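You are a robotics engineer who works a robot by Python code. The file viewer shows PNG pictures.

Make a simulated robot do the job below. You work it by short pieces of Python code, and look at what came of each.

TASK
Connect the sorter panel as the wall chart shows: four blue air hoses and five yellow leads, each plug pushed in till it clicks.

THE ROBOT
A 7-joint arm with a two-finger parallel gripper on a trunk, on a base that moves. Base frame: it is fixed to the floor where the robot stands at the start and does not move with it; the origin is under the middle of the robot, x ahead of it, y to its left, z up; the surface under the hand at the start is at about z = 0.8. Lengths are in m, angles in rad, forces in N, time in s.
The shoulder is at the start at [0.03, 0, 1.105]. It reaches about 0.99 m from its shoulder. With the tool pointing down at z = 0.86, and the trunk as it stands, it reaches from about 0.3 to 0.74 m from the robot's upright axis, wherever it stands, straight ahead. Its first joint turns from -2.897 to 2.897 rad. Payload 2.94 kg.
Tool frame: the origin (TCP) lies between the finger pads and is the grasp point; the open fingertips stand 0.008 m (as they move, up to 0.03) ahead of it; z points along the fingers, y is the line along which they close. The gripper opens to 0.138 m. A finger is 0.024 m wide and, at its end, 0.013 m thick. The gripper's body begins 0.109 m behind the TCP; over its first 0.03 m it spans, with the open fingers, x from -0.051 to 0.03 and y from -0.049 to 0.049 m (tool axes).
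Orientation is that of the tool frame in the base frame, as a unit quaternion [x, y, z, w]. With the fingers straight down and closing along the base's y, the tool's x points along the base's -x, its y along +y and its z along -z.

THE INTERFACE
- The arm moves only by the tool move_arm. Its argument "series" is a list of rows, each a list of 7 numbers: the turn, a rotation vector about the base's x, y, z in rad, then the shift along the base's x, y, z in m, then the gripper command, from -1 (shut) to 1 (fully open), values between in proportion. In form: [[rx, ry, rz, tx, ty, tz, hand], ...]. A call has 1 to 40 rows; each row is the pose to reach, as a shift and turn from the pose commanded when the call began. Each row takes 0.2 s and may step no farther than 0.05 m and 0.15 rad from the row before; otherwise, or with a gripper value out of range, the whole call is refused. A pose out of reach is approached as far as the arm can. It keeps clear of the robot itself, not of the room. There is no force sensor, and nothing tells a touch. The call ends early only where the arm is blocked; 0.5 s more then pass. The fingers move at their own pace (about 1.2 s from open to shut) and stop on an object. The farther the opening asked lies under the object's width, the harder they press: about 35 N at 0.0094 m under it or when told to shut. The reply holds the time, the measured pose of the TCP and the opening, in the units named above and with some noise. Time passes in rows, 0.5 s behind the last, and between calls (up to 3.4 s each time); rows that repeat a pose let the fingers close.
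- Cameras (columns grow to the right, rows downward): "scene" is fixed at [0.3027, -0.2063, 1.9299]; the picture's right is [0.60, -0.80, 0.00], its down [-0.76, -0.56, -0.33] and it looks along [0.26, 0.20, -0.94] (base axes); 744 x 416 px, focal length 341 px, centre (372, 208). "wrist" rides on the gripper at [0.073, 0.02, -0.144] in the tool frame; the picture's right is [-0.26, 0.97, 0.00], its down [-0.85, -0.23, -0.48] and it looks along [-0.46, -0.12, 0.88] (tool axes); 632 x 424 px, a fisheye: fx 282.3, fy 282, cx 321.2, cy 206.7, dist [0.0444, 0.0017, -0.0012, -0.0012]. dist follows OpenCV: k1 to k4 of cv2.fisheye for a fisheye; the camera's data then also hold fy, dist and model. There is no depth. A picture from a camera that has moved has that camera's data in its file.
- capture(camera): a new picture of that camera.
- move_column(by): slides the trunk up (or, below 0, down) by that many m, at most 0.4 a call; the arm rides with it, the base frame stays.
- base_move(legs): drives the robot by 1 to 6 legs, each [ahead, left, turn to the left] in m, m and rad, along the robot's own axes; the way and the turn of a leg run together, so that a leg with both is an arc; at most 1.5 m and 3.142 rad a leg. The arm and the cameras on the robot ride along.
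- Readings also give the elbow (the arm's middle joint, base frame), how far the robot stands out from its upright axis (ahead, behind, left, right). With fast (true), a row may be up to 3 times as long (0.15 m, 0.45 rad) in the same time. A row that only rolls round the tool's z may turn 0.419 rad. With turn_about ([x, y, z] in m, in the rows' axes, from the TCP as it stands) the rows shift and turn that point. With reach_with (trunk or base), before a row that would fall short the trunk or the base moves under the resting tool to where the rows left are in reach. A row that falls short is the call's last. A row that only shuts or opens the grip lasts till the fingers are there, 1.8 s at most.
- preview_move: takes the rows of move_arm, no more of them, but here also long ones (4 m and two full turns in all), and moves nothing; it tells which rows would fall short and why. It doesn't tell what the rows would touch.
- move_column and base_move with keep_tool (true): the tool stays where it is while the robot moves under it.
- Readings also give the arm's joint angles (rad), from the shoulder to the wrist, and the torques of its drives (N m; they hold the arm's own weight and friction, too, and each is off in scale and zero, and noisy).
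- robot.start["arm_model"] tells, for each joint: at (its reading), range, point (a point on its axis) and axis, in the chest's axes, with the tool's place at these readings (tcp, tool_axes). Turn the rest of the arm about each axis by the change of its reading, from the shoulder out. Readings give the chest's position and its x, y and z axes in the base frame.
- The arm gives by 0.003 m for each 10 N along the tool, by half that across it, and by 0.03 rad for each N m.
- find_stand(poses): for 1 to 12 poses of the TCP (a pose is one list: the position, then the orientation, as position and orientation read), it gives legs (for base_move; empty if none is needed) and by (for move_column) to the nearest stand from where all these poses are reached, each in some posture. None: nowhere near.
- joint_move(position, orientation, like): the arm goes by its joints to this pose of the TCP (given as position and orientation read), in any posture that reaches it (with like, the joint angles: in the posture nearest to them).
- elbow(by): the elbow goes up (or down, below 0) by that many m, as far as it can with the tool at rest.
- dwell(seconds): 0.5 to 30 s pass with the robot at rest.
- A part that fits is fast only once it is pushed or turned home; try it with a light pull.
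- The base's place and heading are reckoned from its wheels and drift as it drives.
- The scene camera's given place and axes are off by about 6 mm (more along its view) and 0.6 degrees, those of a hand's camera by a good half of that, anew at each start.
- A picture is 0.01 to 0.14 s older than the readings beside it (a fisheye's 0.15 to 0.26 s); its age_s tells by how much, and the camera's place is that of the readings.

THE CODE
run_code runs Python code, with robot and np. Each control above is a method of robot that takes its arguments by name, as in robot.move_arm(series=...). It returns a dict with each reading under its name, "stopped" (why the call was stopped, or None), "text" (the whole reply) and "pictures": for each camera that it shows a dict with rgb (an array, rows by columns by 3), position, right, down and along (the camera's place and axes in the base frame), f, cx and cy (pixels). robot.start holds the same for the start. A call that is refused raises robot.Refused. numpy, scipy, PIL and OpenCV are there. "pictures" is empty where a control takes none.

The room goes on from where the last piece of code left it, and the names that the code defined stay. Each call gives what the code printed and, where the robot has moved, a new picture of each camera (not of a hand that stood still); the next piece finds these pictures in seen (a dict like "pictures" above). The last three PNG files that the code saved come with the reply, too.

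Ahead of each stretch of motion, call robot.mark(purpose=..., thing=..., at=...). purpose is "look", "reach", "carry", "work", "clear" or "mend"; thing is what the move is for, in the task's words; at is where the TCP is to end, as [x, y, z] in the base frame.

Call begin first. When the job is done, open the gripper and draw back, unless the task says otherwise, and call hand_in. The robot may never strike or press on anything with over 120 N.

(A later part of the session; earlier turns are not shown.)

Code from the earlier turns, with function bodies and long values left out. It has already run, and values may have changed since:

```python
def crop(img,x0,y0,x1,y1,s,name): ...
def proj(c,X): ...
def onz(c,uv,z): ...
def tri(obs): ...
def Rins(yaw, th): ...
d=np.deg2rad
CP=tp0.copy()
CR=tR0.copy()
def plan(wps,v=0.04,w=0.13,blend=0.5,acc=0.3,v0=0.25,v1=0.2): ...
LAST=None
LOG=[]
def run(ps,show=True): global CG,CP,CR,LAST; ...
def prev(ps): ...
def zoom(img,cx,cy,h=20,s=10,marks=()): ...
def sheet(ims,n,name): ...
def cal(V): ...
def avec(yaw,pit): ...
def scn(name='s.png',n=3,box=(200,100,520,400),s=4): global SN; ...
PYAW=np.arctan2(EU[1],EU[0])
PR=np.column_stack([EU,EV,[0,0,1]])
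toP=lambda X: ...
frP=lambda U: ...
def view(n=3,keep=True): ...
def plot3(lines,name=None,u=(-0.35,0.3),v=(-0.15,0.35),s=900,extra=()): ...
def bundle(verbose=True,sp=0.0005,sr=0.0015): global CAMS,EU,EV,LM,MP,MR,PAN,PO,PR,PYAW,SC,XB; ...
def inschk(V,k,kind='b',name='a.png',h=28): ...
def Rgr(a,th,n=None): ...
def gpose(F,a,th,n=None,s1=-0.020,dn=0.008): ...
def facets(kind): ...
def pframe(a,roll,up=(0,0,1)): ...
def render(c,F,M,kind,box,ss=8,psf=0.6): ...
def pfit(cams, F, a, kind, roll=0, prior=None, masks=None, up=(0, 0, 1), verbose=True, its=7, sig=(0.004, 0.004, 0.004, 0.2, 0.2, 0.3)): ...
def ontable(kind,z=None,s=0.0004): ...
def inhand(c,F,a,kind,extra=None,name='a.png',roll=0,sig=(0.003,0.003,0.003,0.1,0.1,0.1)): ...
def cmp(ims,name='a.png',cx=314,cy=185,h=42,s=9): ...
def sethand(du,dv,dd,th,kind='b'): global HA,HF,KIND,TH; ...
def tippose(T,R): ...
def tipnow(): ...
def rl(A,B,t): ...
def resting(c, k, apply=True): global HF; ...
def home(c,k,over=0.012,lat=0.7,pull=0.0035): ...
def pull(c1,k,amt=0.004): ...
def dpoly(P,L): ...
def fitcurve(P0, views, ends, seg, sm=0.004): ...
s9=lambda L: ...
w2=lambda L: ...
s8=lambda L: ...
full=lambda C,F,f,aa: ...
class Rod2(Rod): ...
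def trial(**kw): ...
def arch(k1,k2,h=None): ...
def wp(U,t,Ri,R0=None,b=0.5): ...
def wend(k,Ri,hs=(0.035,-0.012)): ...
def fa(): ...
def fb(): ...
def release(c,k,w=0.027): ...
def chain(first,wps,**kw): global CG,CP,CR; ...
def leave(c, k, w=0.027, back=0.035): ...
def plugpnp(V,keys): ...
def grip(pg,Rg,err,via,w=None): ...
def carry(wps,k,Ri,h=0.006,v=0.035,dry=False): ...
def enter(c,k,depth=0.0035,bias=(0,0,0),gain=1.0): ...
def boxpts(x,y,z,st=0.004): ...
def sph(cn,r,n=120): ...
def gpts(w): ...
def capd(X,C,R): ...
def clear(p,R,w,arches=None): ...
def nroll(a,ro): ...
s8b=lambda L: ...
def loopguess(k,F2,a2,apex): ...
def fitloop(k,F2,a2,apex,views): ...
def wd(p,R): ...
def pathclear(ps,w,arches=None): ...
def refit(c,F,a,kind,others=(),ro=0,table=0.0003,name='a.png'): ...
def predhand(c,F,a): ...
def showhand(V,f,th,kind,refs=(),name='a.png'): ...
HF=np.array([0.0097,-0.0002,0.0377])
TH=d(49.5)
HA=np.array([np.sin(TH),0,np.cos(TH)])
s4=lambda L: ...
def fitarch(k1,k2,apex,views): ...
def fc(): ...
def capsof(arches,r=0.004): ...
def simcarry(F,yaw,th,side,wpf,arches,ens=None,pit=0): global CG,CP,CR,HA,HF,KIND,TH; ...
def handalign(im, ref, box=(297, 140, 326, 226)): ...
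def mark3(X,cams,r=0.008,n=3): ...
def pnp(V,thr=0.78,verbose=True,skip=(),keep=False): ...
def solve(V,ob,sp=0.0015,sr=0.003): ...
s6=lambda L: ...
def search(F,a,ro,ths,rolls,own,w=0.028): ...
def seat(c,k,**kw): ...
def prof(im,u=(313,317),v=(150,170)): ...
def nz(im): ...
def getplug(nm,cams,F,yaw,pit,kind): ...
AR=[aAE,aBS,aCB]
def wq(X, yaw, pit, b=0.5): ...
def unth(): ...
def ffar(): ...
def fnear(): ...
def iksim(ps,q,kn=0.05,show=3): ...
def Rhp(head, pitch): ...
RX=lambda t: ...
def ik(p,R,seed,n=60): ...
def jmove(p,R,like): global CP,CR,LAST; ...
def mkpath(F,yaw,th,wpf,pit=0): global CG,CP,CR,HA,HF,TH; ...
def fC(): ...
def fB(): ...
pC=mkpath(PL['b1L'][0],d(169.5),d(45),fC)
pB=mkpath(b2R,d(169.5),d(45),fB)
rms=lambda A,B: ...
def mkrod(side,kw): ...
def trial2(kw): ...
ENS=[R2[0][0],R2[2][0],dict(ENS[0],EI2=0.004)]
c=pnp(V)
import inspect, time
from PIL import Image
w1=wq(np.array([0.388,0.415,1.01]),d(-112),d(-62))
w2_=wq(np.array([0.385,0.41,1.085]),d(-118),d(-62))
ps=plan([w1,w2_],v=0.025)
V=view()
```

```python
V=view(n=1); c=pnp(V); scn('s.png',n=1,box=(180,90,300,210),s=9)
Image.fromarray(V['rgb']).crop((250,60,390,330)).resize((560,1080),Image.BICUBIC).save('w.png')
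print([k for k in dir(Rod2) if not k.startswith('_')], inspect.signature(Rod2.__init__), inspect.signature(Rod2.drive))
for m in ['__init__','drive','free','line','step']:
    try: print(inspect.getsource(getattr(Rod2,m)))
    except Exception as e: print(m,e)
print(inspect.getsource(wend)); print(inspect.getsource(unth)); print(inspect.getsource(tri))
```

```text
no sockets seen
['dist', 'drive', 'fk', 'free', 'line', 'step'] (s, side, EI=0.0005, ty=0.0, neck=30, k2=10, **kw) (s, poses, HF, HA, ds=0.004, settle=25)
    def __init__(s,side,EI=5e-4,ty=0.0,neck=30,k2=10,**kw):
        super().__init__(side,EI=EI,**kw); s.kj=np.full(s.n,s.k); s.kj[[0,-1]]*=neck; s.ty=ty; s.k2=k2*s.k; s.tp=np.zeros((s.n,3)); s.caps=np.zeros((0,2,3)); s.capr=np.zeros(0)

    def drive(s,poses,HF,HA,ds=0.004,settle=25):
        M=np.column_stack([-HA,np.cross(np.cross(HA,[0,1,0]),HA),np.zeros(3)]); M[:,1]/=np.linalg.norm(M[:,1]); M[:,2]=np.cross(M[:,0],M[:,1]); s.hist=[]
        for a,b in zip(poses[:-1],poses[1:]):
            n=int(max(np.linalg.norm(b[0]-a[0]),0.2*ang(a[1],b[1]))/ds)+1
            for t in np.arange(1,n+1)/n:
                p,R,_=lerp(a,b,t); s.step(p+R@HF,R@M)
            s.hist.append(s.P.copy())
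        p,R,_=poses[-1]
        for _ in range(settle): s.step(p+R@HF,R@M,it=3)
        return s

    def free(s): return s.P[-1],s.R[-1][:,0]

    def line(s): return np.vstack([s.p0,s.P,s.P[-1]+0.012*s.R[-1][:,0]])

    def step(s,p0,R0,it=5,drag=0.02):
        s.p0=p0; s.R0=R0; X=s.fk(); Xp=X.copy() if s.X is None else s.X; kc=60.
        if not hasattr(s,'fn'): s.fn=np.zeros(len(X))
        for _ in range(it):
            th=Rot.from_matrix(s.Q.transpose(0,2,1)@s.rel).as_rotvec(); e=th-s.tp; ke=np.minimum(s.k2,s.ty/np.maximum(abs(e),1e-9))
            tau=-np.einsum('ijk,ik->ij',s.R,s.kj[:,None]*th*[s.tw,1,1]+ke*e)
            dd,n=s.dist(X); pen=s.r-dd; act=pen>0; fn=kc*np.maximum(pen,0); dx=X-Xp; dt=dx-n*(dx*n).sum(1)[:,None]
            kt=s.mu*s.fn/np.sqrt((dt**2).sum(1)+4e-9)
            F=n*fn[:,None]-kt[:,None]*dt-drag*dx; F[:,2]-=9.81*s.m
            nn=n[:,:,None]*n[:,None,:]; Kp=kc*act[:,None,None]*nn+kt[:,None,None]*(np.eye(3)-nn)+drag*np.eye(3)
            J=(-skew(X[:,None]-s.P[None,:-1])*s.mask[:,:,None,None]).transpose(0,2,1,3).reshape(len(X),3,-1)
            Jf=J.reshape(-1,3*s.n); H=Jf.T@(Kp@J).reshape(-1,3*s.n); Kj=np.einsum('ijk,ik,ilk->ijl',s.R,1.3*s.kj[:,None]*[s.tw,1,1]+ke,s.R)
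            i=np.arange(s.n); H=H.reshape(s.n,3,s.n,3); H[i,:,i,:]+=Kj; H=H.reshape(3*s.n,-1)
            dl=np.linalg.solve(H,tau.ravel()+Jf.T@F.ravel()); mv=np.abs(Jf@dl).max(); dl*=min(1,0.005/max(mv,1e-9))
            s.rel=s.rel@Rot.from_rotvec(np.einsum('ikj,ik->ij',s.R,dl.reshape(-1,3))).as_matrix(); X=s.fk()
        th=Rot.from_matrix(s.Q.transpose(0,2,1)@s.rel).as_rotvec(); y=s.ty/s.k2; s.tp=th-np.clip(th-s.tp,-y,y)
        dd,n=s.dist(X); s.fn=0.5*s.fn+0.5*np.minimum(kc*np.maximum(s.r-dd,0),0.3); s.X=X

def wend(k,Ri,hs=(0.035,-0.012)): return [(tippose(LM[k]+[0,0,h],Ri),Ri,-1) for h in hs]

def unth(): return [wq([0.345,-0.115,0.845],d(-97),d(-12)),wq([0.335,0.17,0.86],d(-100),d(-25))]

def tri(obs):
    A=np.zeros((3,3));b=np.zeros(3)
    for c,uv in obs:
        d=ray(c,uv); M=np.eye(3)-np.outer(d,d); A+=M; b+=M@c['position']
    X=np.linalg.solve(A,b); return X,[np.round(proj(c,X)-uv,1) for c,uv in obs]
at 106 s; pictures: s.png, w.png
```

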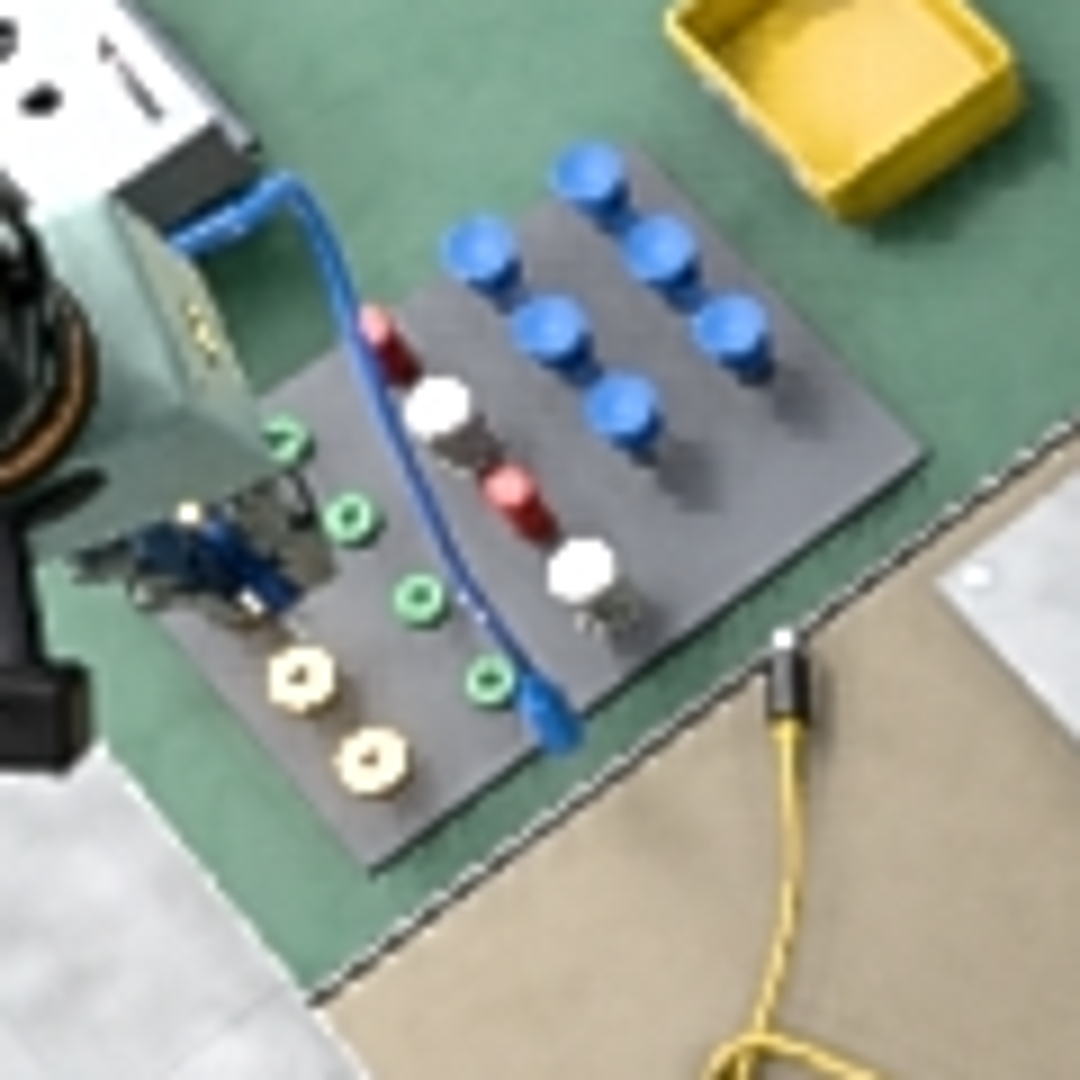

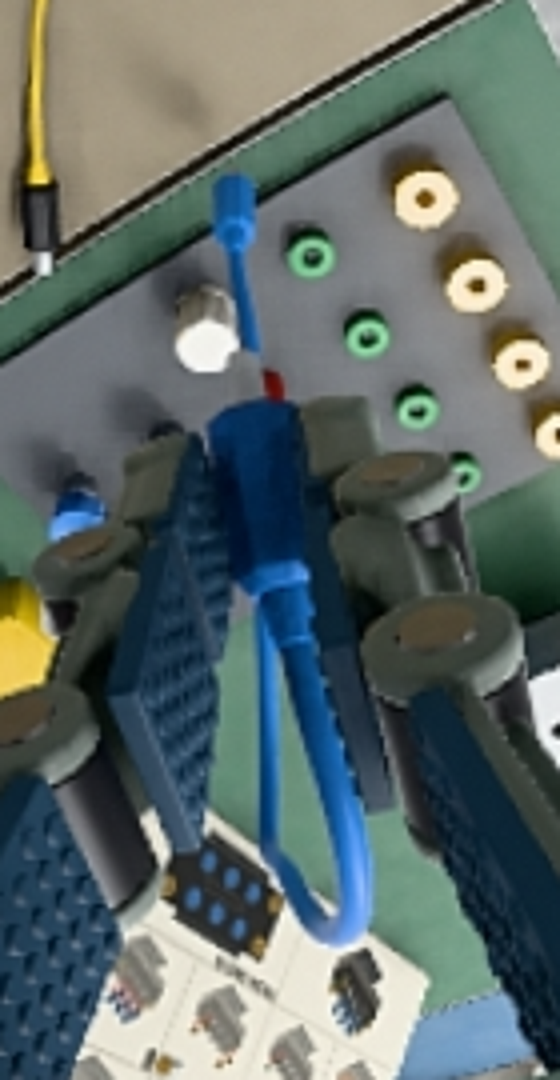

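```python
print(tri([(SN,(242.1,172.0)),(cal(V),(308.3,104.5))]))
for uv in [(331,220.5),(325,225.5),(324,233),(320,220.7),(314,224.5),(313.5,229),(297,222),(267,161),(267.5,170)]:
    print(uv,toP(onz(SN,np.array(uv,float),0.808)).round(3))
import copy
def rodnow(side,kw,yaw=d(-118)):
    F0=np.array([0.2,0.2,0.808]); p,R=gpose(F0,avec(yaw,0),TH,dn=0.0065); p=F0-R@HF
    rd=mkrod(side,kw); rd.drive([(p,R,-1),(p+[0,0,0.12],rl(R,CR,0.5),-1),(np.r_[p[:2],CP[2]],CR,-1),(CP,CR,-1)],HF,HA,settle=60,ds=0.005); return rd
t0=time.time(); RN=[rodnow(-1,kw) for kw in ENS]; print(time.time()-t0)
for r in RN: print(r.free())
c=cal(V)
sheet([zoom(SN['rgb'],225,145,h=50,s=8,marks=[proj(SN,r.line()) for r in RN]),zoom(c['rgb'],315,195,h=100,s=4,marks=[proj(c,r.line()) for r in RN])],2,'a.png')
```

```text
(array([0.4328, 0.4716, 0.8363]), [array([-0. ,  0.3]), array([-0.2,  0.7])])
(331, 220.5) [-0.085 -0.055  0.808]
(325, 225.5) [-0.111 -0.055  0.808]
(324, 233) [-0.131 -0.073  0.808]
(320, 220.7) [-0.113 -0.03   0.808]
(314, 224.5) [-0.137 -0.026  0.808]
(313.5, 229) [-0.148 -0.038  0.808]
(297, 222) [-0.174  0.02   0.808]
(267, 161) [-0.111  0.277  0.808]
(267.5, 170) [-0.131  0.246  0.808]
4.3240966796875
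(array([0.4611, 0.4929, 0.8474]), array([-0.0317, -0.2326, -0.9721]))
(array([0.4738, 0.4788, 0.8948]), array([-0.0951, -0.2937, -0.9512]))
(array([0.4919, 0.4761, 0.8321]), array([ 0.1426, -0.2322, -0.9622]))
at 106 s; pictures: a.png
```

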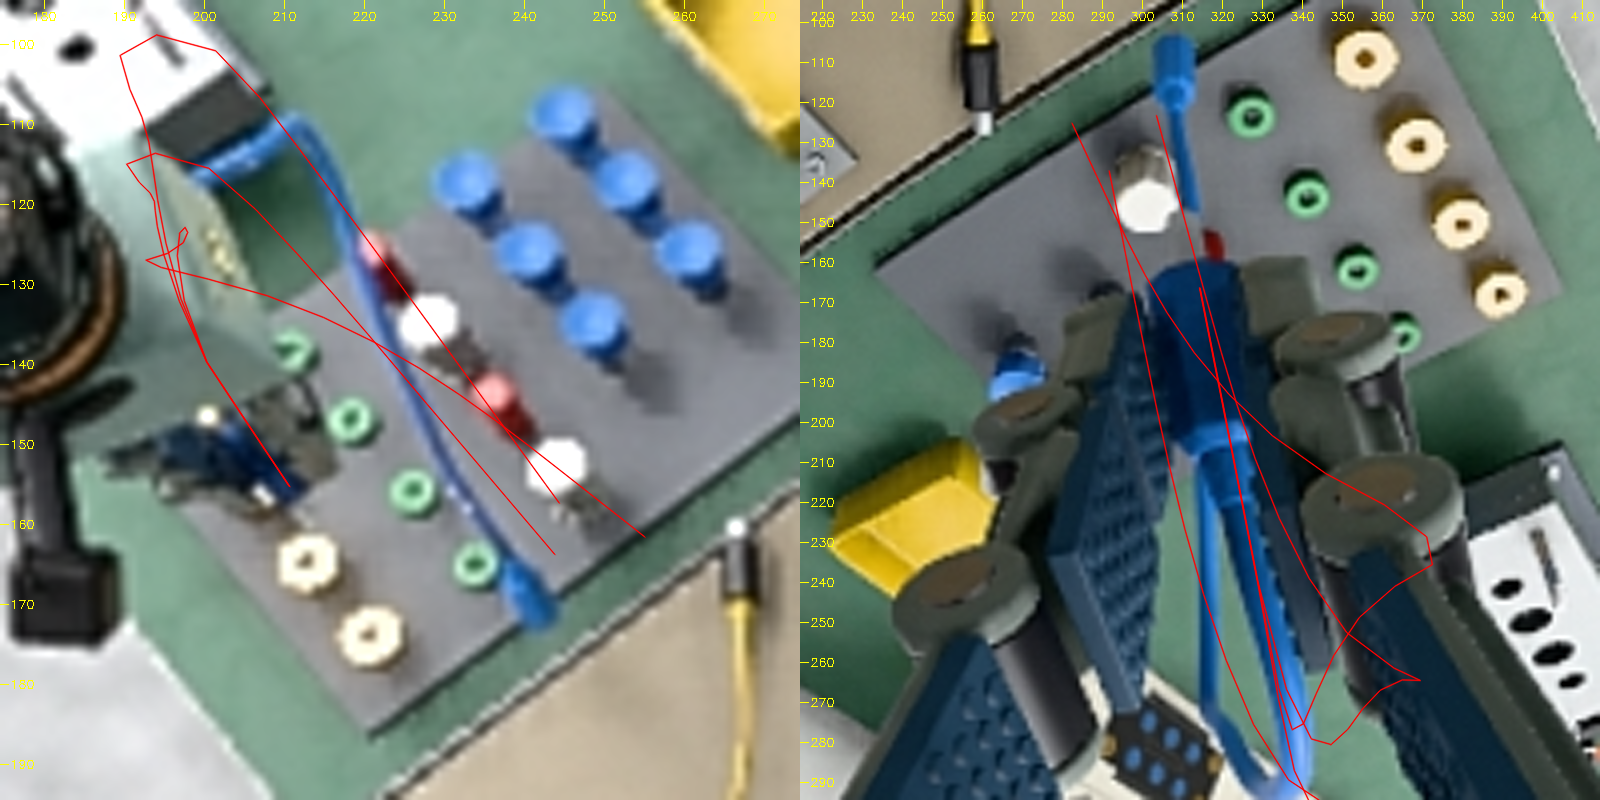

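```python
ENS2=ENS+[dict(EI=0.00055,ty=0.0005,mp=0.014,mu=0.2,tw=2.0,EI2=0.004),dict(EI=0.0004,ty=0.0003,mp=0.01,mu=0.1,tw=2.0,EI2=0.004)]
RN+= [rodnow(-1,kw) for kw in ENS2[3:]]
for r in RN: print(r.free())
YP=[frP([[-0.085,-0.055,0.808],[-0.12,-0.022,0.808],[-0.174,0.02,0.808]]),frP([[-0.111,-0.055,0.808],[-0.137,-0.026,0.808],[-0.174,0.02,0.808]]),frP([[-0.131,-0.073,0.808],[-0.148,-0.038,0.808],[-0.174,0.02,0.808]])]
def simfrom(RS,ps,arches,settle=40):
    out=[];tr=[]
    for r0 in RS:
        rd=copy.deepcopy(r0); rd.caps,rd.capr=capsof(arches,0.009); rd.drive([(CP,CR,-1)]+ps,HF,HA,settle=settle,ds=0.004); out.append(rd.line()); tr.append(np.array([h[-1] for h in rd.hist]))
        print('  free',toP(rd.free()[0]).round(3),(rd.free()[1]@PR).round(2))
    return out,tr
def pD(hd,v0=-0.14,u0=-0.21):
    Ri=Rins(PYAW+d(hd),TH)
    return [wq([0.385,0.30,1.125],d(-125),d(-60)),wq(frP([u0-0.02,v0+0.03,1.115]),d(-170),d(-55)),wq(frP([u0-0.02,v0,0.98]),d(-175),d(-55)),wq(frP([-0.10,v0*0.5,0.90]),PYAW+d(hd-180),d(-75))]+wend('D',Ri),Ri
ims=[]
for hd,v0,u0 in [(20,-0.14,-0.21),(0,-0.14,-0.15)]:
    w_,Ri=pD(hd,v0,u0); ps=plan(w_); t0=time.time(); L,tr=simfrom(RN,ps,AR); print(len(ps),time.time()-t0)
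    ims.append(plot3(L,u=(-0.35,0.2),v=(-0.3,0.25),extra=AR+YP+tr))
sheet(ims,2,'a.png')
```

```text
(array([0.4611, 0.4929, 0.8474]), array([-0.0317, -0.2326, -0.9721]))
(array([0.4738, 0.4788, 0.8948]), array([-0.0951, -0.2937, -0.9512]))
(array([0.4919, 0.4761, 0.8321]), array([ 0.1426, -0.2322, -0.9622]))
(array([0.4612, 0.4817, 0.8115]), array([ 0.0169, -0.1659, -0.986 ]))
(array([0.4622, 0.4688, 0.8112]), array([ 0.0387, -0.2263, -0.9733]))
  free [-0.02  -0.068  0.81 ] [-0.8  -0.34 -0.5 ]
  free [-0.046 -0.096  0.808] [-0.79 -0.14 -0.6 ]
  free [-0.079 -0.023  0.806] [-0.92  0.34 -0.22]
  free [-0.066 -0.089  0.806] [-0.93 -0.1  -0.35]
  free [-0.066 -0.093  0.806] [-0.86 -0.38 -0.32]
22 13.633584976196289
  free [-0.047 -0.097  0.808] [-0.82 -0.13 -0.56]
  free [-0.046 -0.123  0.808] [-0.73 -0.19 -0.66]
  free [-0.085 -0.     0.806] [-0.78  0.59 -0.22]
  free [-0.061 -0.097  0.806] [-0.92 -0.1  -0.39]
  free [-0.062 -0.153  0.807] [-0.89 -0.41 -0.19]
21 15.544068813323975
at 106 s; pictures: a.png
```

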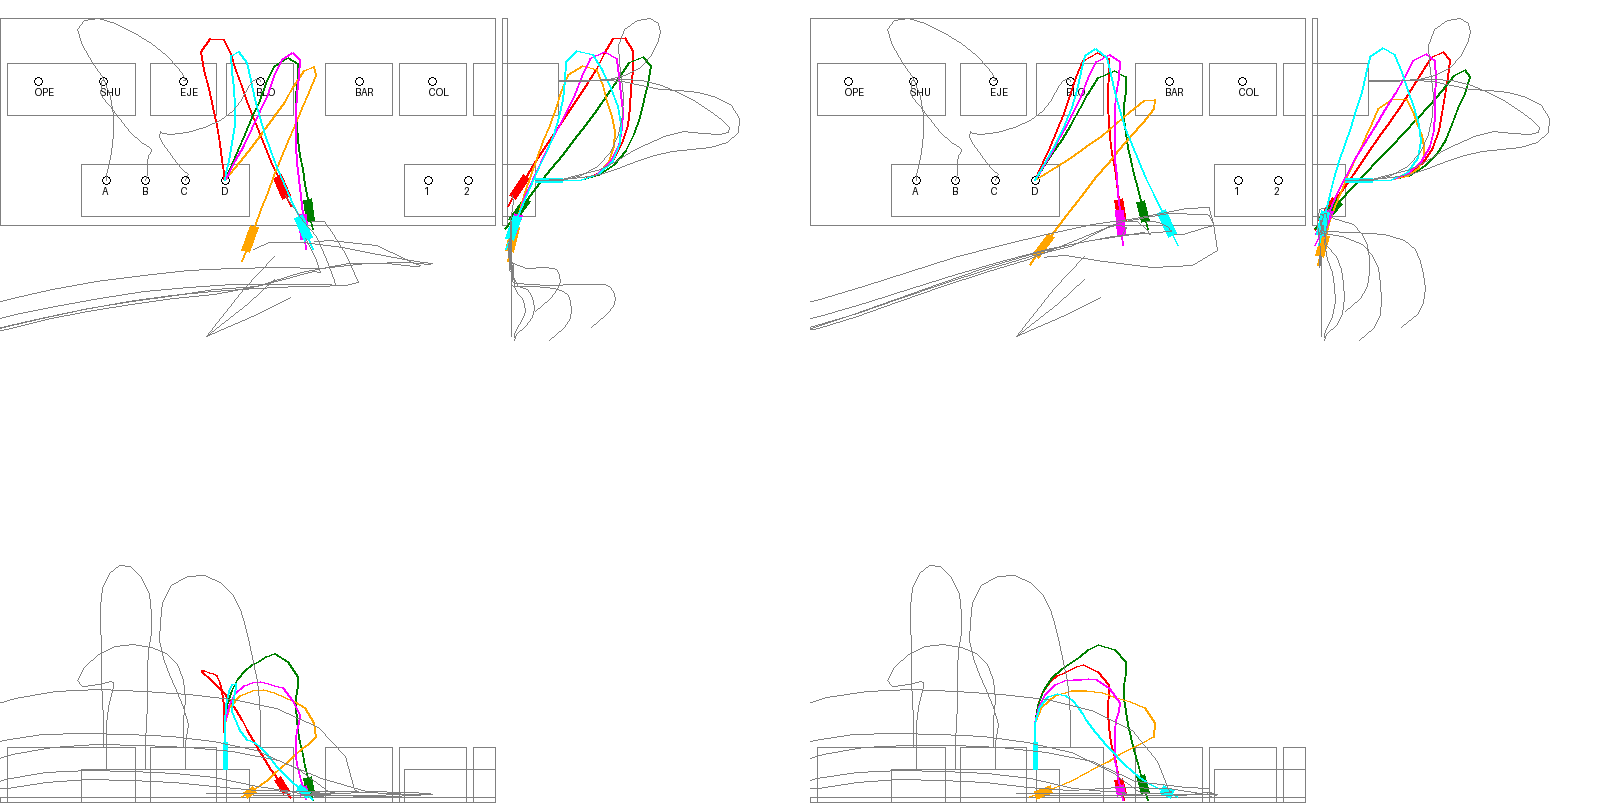

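```python
Ri=Rins(PYAW+d(15),TH)
WD=[wq([0.385,0.37,1.125],d(-122),d(-60)),wq(frP([-0.215,-0.12,1.135]),d(-170),d(-55),0.35),wq(frP([-0.205,-0.15,0.99]),d(-175),d(-55)),wq(frP([-0.095,-0.075,0.905]),PYAW+d(15-180),d(-75))]
ps=carry(WD,'D',Ri,dry=True); pathclear(ps,0.016); o=iksim(ps,LAST['joint angles'])
print(clear(tippose(LM['D']+[0,0,-0.012],Ri),Ri,0.027))
L,tr=simfrom(RN,ps+[(tippose(LM['D']+[0,0,-0.012],Ri),Ri,-1)],AR)
plot3(L,'a.png',u=(-0.35,0.2),v=(-0.3,0.35),extra=AR+YP+tr);
```

```text
27 every row is in reach
min clear [finger-box, body-box, plugs, cables] [ 21.6 119.3  15.   14.7] at [26 26 26 24] of 27 max reach 0.554
[[-0.44  0.25  0.46  1.57 -0.06  1.07 -0.18  0.  ]
 [-0.4   0.1   0.36  1.65  0.    1.16 -0.14  0.  ]
 [-0.33 -0.09  0.24  1.82  0.04  1.2  -0.05  0.  ]
 [-0.23 -0.22  0.12  1.94  0.03  1.24  0.03  0.  ]
 [-0.16 -0.24  0.03  2.15 -0.    1.07  0.06  0.  ]
 [-0.15 -0.11  0.04  2.34 -0.04  0.64  0.14  0.  ]
 [-0.33  0.13 -0.04  2.38 -0.64  0.16  0.82  0.  ]
 [-1.23  0.65 -0.99  2.28 -0.71 -0.34  1.24  0.  ]
 [-1.21  0.8  -0.96  2.25 -0.54 -0.44  1.17  0.  ]]
[-1.19  0.81 -0.93  2.25 -0.49 -0.45  1.13  0.  ]
[  4.  101.3   7.8  14.2]
  free [-0.047 -0.076  0.808] [-0.83 -0.04 -0.55]
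  free [-0.024 -0.099  0.811] [-0.7  -0.21 -0.68]
  free [-0.079 -0.01   0.806] [-0.86  0.46 -0.22]
  free [-0.061 -0.109  0.806] [-0.91 -0.21 -0.36]
  free [-0.071 -0.121  0.806] [-0.95 -0.27 -0.18]
at 106 s; pictures: scene, wrist, a.png
```

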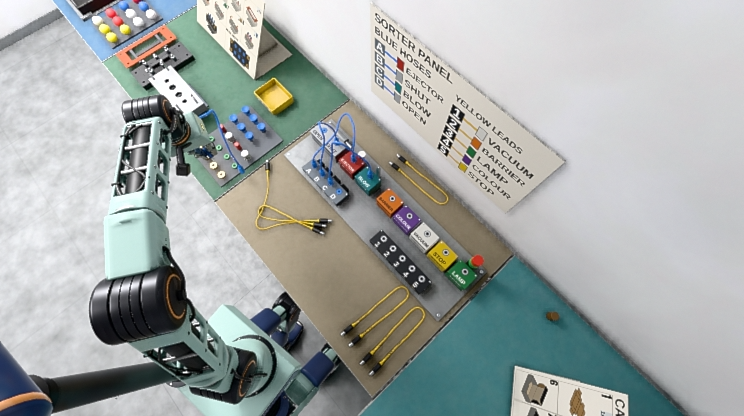

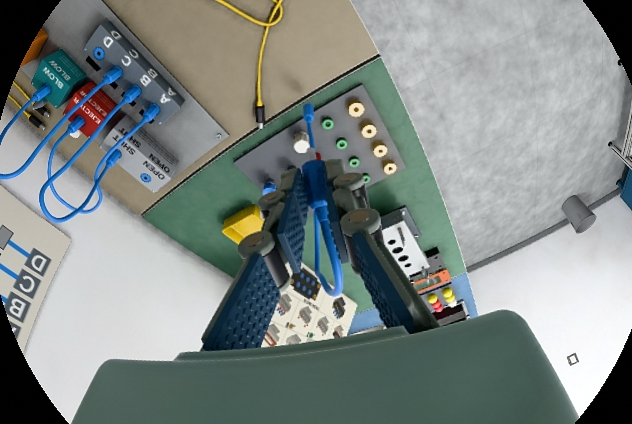

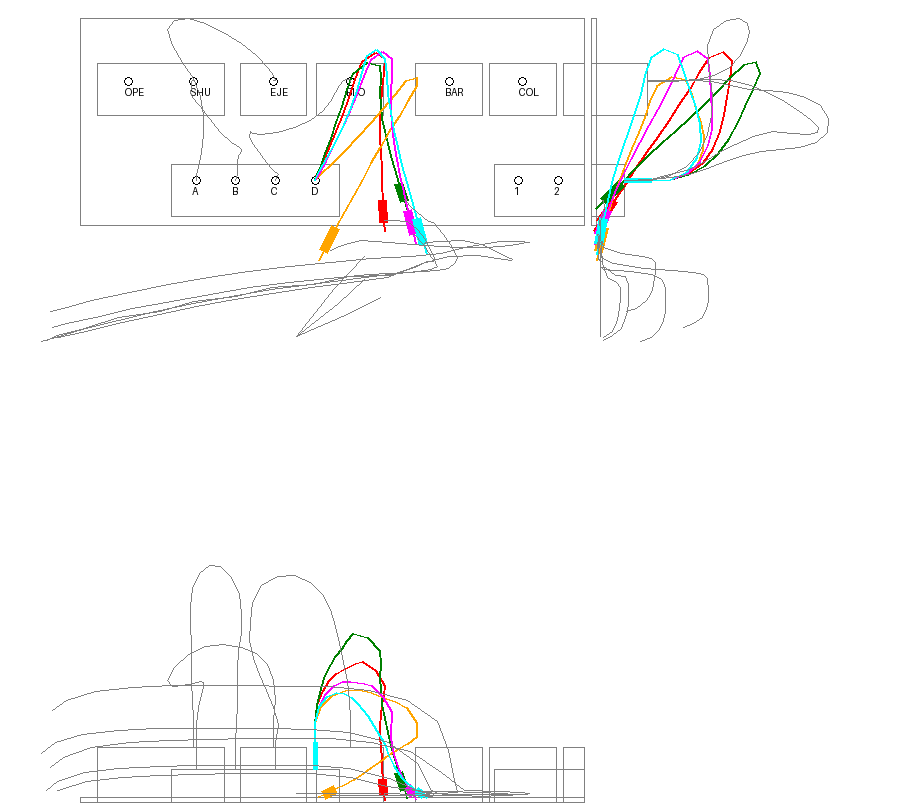

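```python
for i,l in enumerate(LOG):
    z=l['cR'][:,2]; print(i,l['t'],np.round(l['cp'],3),'hd %.0f pit %.0f'%(np.rad2deg(np.arctan2(-l['cR'][1,0],-l['cR'][0,0])),np.rad2deg(np.arcsin(z[2]))),l['joint angles'])
```

```text
0 1.9 [0.336 0.231 1.003] hd -0 pit -65 [-0.087, 0.454, 0.527, 1.773, 0.021, 1.333, 0.6]
1 3.8 [0.335 0.192 0.885] hd -0 pit -40 [-0.056, 0.929, 0.436, 1.578, 0.014, 1.492, 0.468]
2 6.1 [0.326 0.196 0.828] hd -2 pit -40 [-0.056, 1.038, 0.428, 1.576, -0.005, 1.386, 0.48]
3 8.8 [0.53  0.187 0.965] hd -1 pit -79 [-0.14, 0.461, 0.323, 1.773, -0.316, 0.771, 0.635]
4 11.6 [0.676 0.18  0.918] hd -0 pit -50 [-0.576, 0.681, -0.283, 1.761, -0.859, 0.113, 1.241]
5 12.9 [0.679 0.181 0.904] hd -0 pit -50 [-0.604, 0.719, -0.319, 1.747, -0.852, 0.087, 1.26]
6 13.9 [0.678 0.181 0.902] hd -0 pit -50 [-0.614, 0.724, -0.332, 1.749, -0.85, 0.079, 1.265]
7 15.0 [0.678 0.181 0.888] hd -0 pit -50 [-0.67, 0.757, -0.405, 1.758, -0.836, 0.028, 1.292]
8 15.6 [0.678 0.181 0.882] hd -0 pit -50 [-0.689, 0.768, -0.429, 1.759, -0.827, 0.012, 1.299]
9 16.4 [0.678 0.181 0.898] hd -0 pit -50 [-0.641, 0.744, -0.365, 1.752, -0.836, 0.052, 1.272]
10 17.1 [0.678 0.181 0.895] hd -0 pit -50 [-0.637, 0.745, -0.363, 1.752, -0.836, 0.052, 1.271]
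11 20.1 [0.556 0.268 0.903] hd 12 pit -75 [-0.265, 1.037, 0.394, 0.962, -0.262, 1.445, 0.38]
12 22.3 [0.541 0.267 0.844] hd 14 pit -70 [-0.283, 1.15, 0.384, 0.925, -0.264, 1.449, 0.346]
13 25.1 [0.59  0.283 0.89 ] hd 10 pit -50 [-1.037, 0.731, -0.583, 1.92, -0.747, -0.072, 1.29]
14 26.0 [0.591 0.284 0.874] hd 10 pit -50 [-1.072, 0.78, -0.632, 1.92, -0.707, -0.122, 1.292]
15 27.1 [0.588 0.284 0.875] hd 10 pit -50 [-1.087, 0.787, -0.642, 1.929, -0.696, -0.129, 1.288]
16 28.3 [0.588 0.284 0.856] hd 10 pit -50 [-1.124, 0.84, -0.691, 1.929, -0.696, -0.178, 1.335]
17 29.2 [0.588 0.284 0.871] hd 10 pit -50 [-1.098, 0.812, -0.658, 1.925, -0.721, -0.145, 1.33]
18 30.1 [0.588 0.284 0.867] hd 10 pit -50 [-1.098, 0.815, -0.656, 1.927, -0.717, -0.147, 1.328]
19 33.8 [0.33  0.326 0.875] hd -11 pit -45 [-0.244, 0.962, 0.443, 1.485, 0.182, 1.333, 0.707]
20 35.8 [0.331 0.327 0.83 ] hd -10 pit -45 [-0.264, 1.049, 0.422, 1.452, 0.166, 1.281, 0.682]
21 40.4 [0.575 0.241 0.888] hd 1 pit -45 [-1.452, 1.045, -1.108, 2.056, -0.974, -0.344, 1.955]
22 41.5 [0.576 0.242 0.879] hd 1 pit -45 [-1.452, 1.075, -1.107, 2.051, -0.939, -0.356, 1.944]
23 42.8 [0.576 0.243 0.858] hd 1 pit -45 [-1.466, 1.14, -1.115, 2.054, -0.843, -0.393, 1.916]
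24 43.8 [0.576 0.243 0.874] hd 1 pit -45 [-1.45, 1.098, -1.105, 2.049, -0.918, -0.374, 1.946]
25 44.6 [0.576 0.243 0.87 ] hd 1 pit -45 [-1.447, 1.101, -1.101, 2.047, -0.915, -0.375, 1.943]
26 47.8 [0.556 0.347 0.888] hd -9 pit -71 [-0.648, 1.178, 0.115, 0.686, -0.34, 1.538, 0.92]
27 49.7 [0.556 0.333 0.845] hd -9 pit -70 [-0.637, 1.18, 0.099, 0.808, -0.351, 1.408, 0.948]
28 53.3 [0.7   0.284 0.91 ] hd -47 pit -40 [-0.805, 1.232, -0.318, 0.775, -0.614, 1.173, 1.768]
29 54.5 [0.7   0.285 0.901] hd -47 pit -40 [-0.805, 1.253, -0.319, 0.761, -0.616, 1.171, 1.777]
30 55.9 [0.7   0.285 0.88 ] hd -47 pit -40 [-0.808, 1.279, -0.328, 0.749, -0.621, 1.166, 1.798]
31 56.7 [0.7   0.285 0.896] hd -47 pit -40 [-0.805, 1.262, -0.321, 0.763, -0.611, 1.162, 1.782]
32 57.5 [0.7   0.285 0.892] hd -47 pit -40 [-0.805, 1.269, -0.325, 0.756, -0.613, 1.166, 1.784]
33 61.6 [0.36  0.442 0.87 ] hd -11 pit -45 [-0.456, 1.201, 0.463, 0.972, 0.176, 1.517, 0.881]
34 63.6 [0.361 0.443 0.829] hd -11 pit -45 [-0.469, 1.281, 0.447, 0.93, 0.166, 1.489, 0.852]
35 68.5 [0.568 0.199 0.887] hd 1 pit -45 [-0.496, 0.583, 0.019, 2.15, -2.285, 0.468, 2.693]
36 69.6 [0.569 0.2   0.879] hd 1 pit -45 [-0.489, 0.604, 0.03, 2.149, -2.3, 0.489, 2.71]
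37 71.1 [0.569 0.2   0.857] hd 1 pit -45 [-0.365, 0.653, 0.178, 2.15, -2.318, 0.597, 2.683]
38 72.0 [0.569 0.2   0.873] hd 1 pit -45 [-0.363, 0.632, 0.171, 2.145, -2.283, 0.55, 2.642]
39 72.9 [0.569 0.2   0.869] hd 1 pit -45 [-0.356, 0.637, 0.178, 2.145, -2.299, 0.559, 2.656]
40 75.8 [0.515 0.141 0.887] hd -12 pit -64 [-0.194, 0.536, -0.148, 1.997, -2.22, -0.611, 2.641]
41 77.7 [0.521 0.161 0.847] hd -13 pit -64 [-0.182, 0.616, -0.061, 2.016, -2.059, -0.445, 2.503]
42 80.9 [0.663 0.095 0.911] hd 4 pit -52 [-0.241, 0.607, -0.086, 1.885, -2.248, 0.026, 2.354]
43 82.2 [0.663 0.096 0.901] hd 4 pit -52 [-0.188, 0.623, -0.016, 1.89, -2.262, 0.072, 2.347]
44 83.8 [0.664 0.096 0.88 ] hd 4 pit -52 [-0.127, 0.648, 0.063, 1.901, -2.377, 0.136, 2.433]
45 84.7 [0.664 0.096 0.897] hd 4 pit -52 [-0.185, 0.637, -0.014, 1.887, -2.33, 0.07, 2.412]
46 85.6 [0.664 0.096 0.893] hd 4 pit -52 [-0.185, 0.641, -0.01, 1.887, -2.328, 0.082, 2.407]
47 87.2 [0.589 0.075 0.987] hd 4 pit -52 [-0.525, 0.316, -0.415, 2.124, -2.26, -0.084, 2.375]
48 93.0 [ 0.348 -0.091  0.834] hd 81 pit -52 [-0.234, 0.611, -0.028, 2.286, -0.935, 0.764, -0.34]
49 95.8 [0.343 0.131 0.898] hd 81 pit -69 [-0.367, 0.426, 0.284, 2.135, -0.476, 0.932, -0.422]
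50 99.1 [0.386 0.387 1.009] hd 68 pit -73 [-0.372, 0.346, 0.478, 1.845, -0.077, 0.717, -0.333]
51 101.4 [0.386 0.412 1.134] hd 62 pit -73 [-0.436, 0.267, 0.475, 1.569, -0.072, 1.049, -0.176]
at 106 s; pictures: none, as the robot has not moved
```

```python
for kn in (0,0.02,0.05):
    print('kn',kn)
    print(iksim(pB[0][1:],LOG[20]['joint angles'],kn=kn,show=0)[-1].round(2), iksim(pC[0][1:],LOG[34]['joint angles'],kn=kn,show=0)[-1].round(2))
    print(iksim([(LOG[51]['cp'],LOG[51]['cR'],0)],LOG[50]['joint angles'],kn=kn,show=0)[-1].round(2))
for hd in (15,22,28,35):
  for hm in (0,8):
    Ri=Rins(PYAW+d(hd),TH)
    WD=[wq([0.385,0.37,1.125],d(-122),d(-60)),wq(frP([-0.215,-0.12,1.135]),d(-165),d(-55),0.35),wq(frP([-0.205,-0.15,0.99]),d(-170+hm),d(-55)),wq(frP([-0.095,-0.075,0.905]),PYAW+d(hd+hm-180),d(-75))]
    top=tippose(LM['D']+[0,0,0.006],Ri); ps=plan(WD+[(tippose(LM['D']+[0,0,0.04],Ri),Ri,-1,0.45),(top,Ri,-1)],v=0.035)
    print(hd,hm,[iksim(ps,LAST['joint angles'],kn=kn,show=0)[-1,:7].round(2) for kn in (0,0.02)])
```

```text
kn 0
[-1.46  1.13 -1.11  2.05 -0.91 -0.39  1.95  0.  ] [-0.6   0.64 -0.1   2.15 -2.41  0.46  2.87  0.  ]
[-0.44  0.27  0.48  1.57 -0.07  1.05 -0.17  0.  ]
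kn 0.02
[-1.42  1.07 -1.06  2.05 -0.84 -0.34  1.84  0.  ] [-0.62  0.64 -0.12  2.15 -2.42  0.45  2.89  0.  ]
[-0.44  0.27  0.47  1.57 -0.07  1.05 -0.18  0.  ]
kn 0.05
[-1.38  1.02 -1.    2.05 -0.73 -0.3   1.69  0.  ] [-1.4   1.07 -1.09  2.15 -0.72 -0.45  1.68  0.  ]
[-0.45  0.27  0.46  1.57 -0.07  1.05 -0.18  0.  ]
15 0 [array([-1.28,  0.91, -1.05,  2.25, -0.64, -0.52,  1.35]), array([-1.24,  0.86, -1.  ,  2.25, -0.58, -0.49,  1.26])]
15 8 [array([-0.89,  0.62, -0.57,  2.25, -0.01, -0.38,  0.47]), array([-0.85,  0.61, -0.52,  2.25,  0.05, -0.38,  0.39])]
22 0 [array([-0.7 ,  0.58, -0.42,  2.27, -0.15, -0.44,  0.39]), array([-0.65,  0.57, -0.37,  2.27, -0.1 , -0.44,  0.33])]
22 8 [array([-0.03,  0.56,  0.33,  2.27,  0.43, -0.49, -0.42]), array([-0.  ,  0.56,  0.35,  2.27,  0.44, -0.5 , -0.45])]
28 0 [array([ 0.06,  0.56,  0.36,  2.27,  0.21, -0.46, -0.36]), array([ 0.09,  0.57,  0.39,  2.27,  0.24, -0.46, -0.4 ])]
28 8 [array([ 0.54,  0.79,  0.92,  2.27,  0.64, -0.62, -1.05]), array([ 0.55,  0.8 ,  0.93,  2.27,  0.65, -0.63, -1.06])]
35 0 [array([ 0.64,  0.83,  0.97,  2.26,  0.58, -0.52, -1.17]), array([ 0.65,  0.84,  0.98,  2.26,  0.59, -0.53, -1.2 ])]
35 8 [array([-0.31,  0.54, -0.14,  2.26,  2.66,  0.48, -2.83]), array([-0.35,  0.54, -0.18,  2.26,  2.64,  0.49, -2.79])]
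at 106 s; pictures: none, as the robot has not moved
```

```python
hd,hm=23,2
Ri=Rins(PYAW+d(hd),TH)
WD=[wq([0.385,0.37,1.125],d(-122),d(-60)),wq(frP([-0.215,-0.12,1.135]),d(-165),d(-55),0.35),wq(frP([-0.205,-0.15,0.99]),d(-170+hm),d(-55)),wq(frP([-0.095,-0.075,0.905]),PYAW+d(hd+hm-180),d(-75))]
ps=carry(WD,'D',Ri,dry=True); pathclear(ps,0.016); o=iksim(ps,LAST['joint angles'],kn=0)
print(clear(tippose(LM['D']+[0,0,-0.012],Ri),Ri,0.027))
assert abs(o[-1,2])<0.6
V=carry(WD,'D',Ri); c=inschk(V,'D','b'); scn('s.png',box=(230,100,420,280),s=6)
```

```text
27 every row is in reach
min clear [finger-box, body-box, plugs, cables] [ 21.6 119.3  15.4  15.6] at [26 26 26 24] of 27 max reach 0.554
[[-0.43  0.26  0.47  1.57 -0.07  1.07 -0.17  0.  ]
 [-0.34  0.1   0.42  1.64 -0.    1.16 -0.15  0.  ]
 [-0.24 -0.09  0.32  1.82  0.06  1.2  -0.11  0.  ]
 [-0.13 -0.23  0.19  1.94  0.06  1.24 -0.08  0.  ]
 [-0.06 -0.25  0.11  2.15  0.04  1.07 -0.09  0.  ]
 [-0.05 -0.11  0.1   2.34  0.05  0.64 -0.1   0.  ]
 [-0.11  0.12  0.11  2.38 -0.    0.12 -0.02  0.  ]
 [-0.4   0.4  -0.12  2.3   0.05 -0.29  0.03  0.  ]
 [-0.41  0.51 -0.11  2.27  0.07 -0.42  0.04  0.  ]]
[-0.41  0.54 -0.11  2.27  0.07 -0.44  0.05  0.  ]
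[  4.  101.3   8.6  15.2]
27 every row is in reach
rows 27 t 113.0 stopped None pos [0.5608, 0.1506, 0.8845] err mm [ 0.  -0.4 -1. ] rot mrad [ 1.9 -1.9  1.6] w 0.0155
   q [0.55, 0.857, 1.005, 2.269, -2.388, 0.757, 2.033] tau [0.4, -12.84, 4.91, -2.26, -0.82, 0.72, 0.19]
pnp ['D', '1', "'A", "'B", "'C", "'D", "'SHUT"] [-0.8  0.   1.9 -1.   1.5  2.2] rms 0.63 sd [0.18 0.14 0.1 ]
tip-socket mm [-0.6 -0.2  6.9] axis [ 0.001 -0.    -1.   ] tcp-cmd [-0.6 -0.2  0.9]
at 113 s; pictures: scene, wrist, a.png, s.png
```

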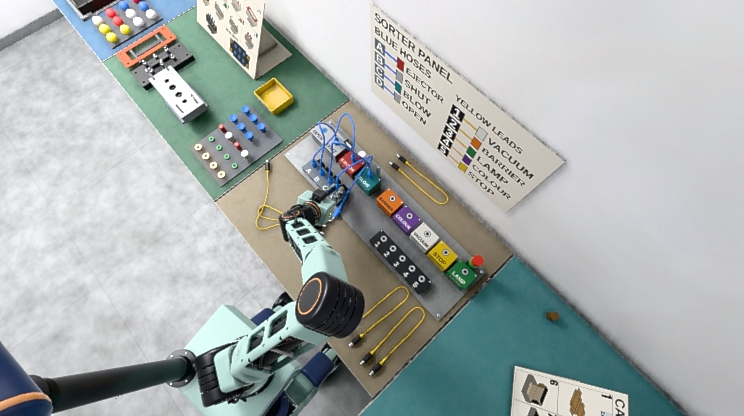

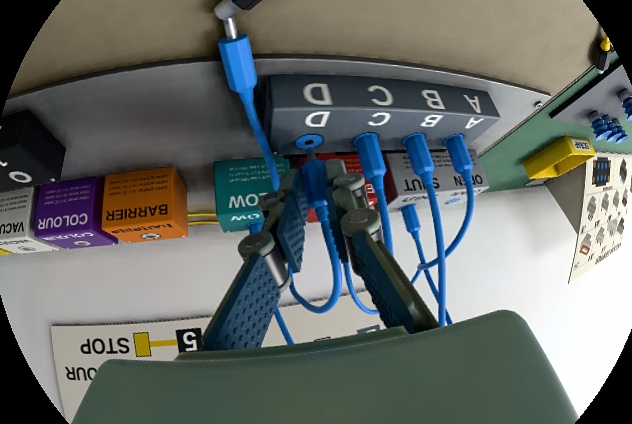

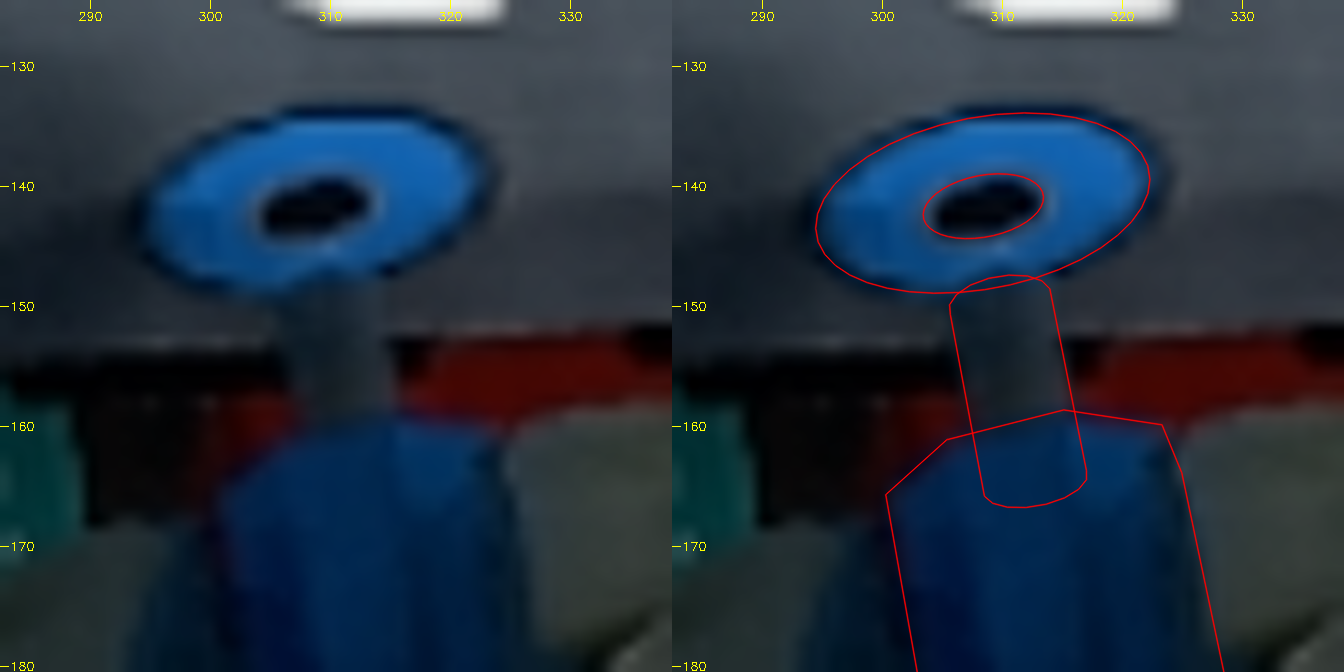

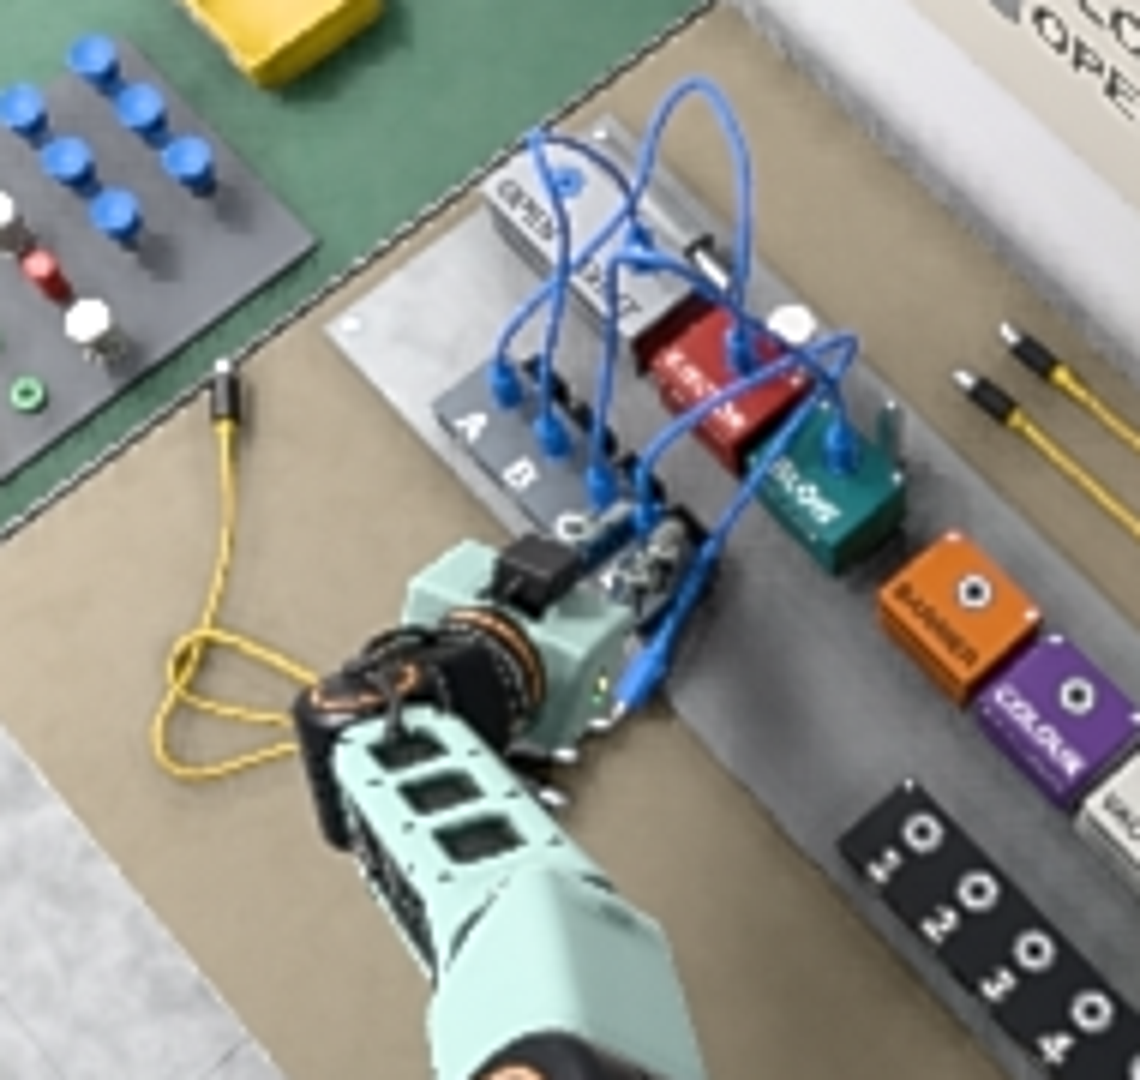

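```python
for X,uv,s_ in c['ob']: print(toP(X).round(3),(proj(c,X)-uv).round(2),s_)
c2,ok=seat(c,'D'); print(ok)
```

```text
[0.    0.    0.835] [-0.24  0.07] 0.3
[ 0.    -0.226  0.835] [-0.02  0.01] 0.15
[-0.026  0.132  0.835] [-0.04  0.1 ] 0.2
[-0.026  0.088  0.835] [0.04 0.02] 0.2
[-0.026  0.044  0.835] [-0.1   0.04] 0.2
[-0.026  0.     0.835] [ 0.07 -0.05] 0.2
[0.085 0.135 0.86 ] [ 0.32 -0.25] 0.2
off [-0.6 -0.2  6.9]
rows 4 t 114.0 stopped None pos [0.5602, 0.1521, 0.8772] err mm [-1.2  0.9  2.1] rot mrad [ 2.3 -6.4  1.7] w 0.0155
   q [0.545, 0.887, 0.995, 2.267, -2.419, 0.78, 2.044] tau [0.59, -10.66, 3.48, -1.16, -0.41, 0.45, 0.2]
pnp ['1', "'A", "'B", "'C", "'D", "'BLOW", "'COLOUR"] [-0.4 -0.6  2.2 -0.6  1.3  0.1] rms 0.72 sd [0.16 0.13 0.1 ]
tip-socket mm [-0.3  0.2 -1.5] axis [ 0.003  0.002 -1.   ] tcp-cmd [-1.  -0.1  2.8]
rows 5 t 115.3 stopped None pos [0.5599, 0.1515, 0.8673] err mm [-1.7  0.4 11.9] rot mrad [  3.4 -30.6   5.5] w 0.0155
   q [0.541, 0.939, 0.983, 2.274, -2.494, 0.833, 2.072] tau [0.55, -2.97, -3.27, 1.37, 2.13, -1.62, 0.21]
pressed: face-socket mm [-0.2  0.1  0.4] tcp-cmd [-1.8 -0.3 11.9]
rows 3 t 116.3 stopped None pos [0.5607, 0.1519, 0.8697] err mm [-0.9  0.8 -1.6] rot mrad [2.3 4.4 4.3] w 0.0155
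   q [0.543, 0.908, 0.988, 2.262, -2.428, 0.784, 2.04] tau [2.5, -15.79, 6.27, -3.54, -1.28, 1.69, 0.17]
pulled: face-socket mm [-0.3  0.1  0.8] tcp-cmd [-1.  -0.2 -3. ]
True
at 116 s; pictures: scene, wrist, e.png, a.png
```

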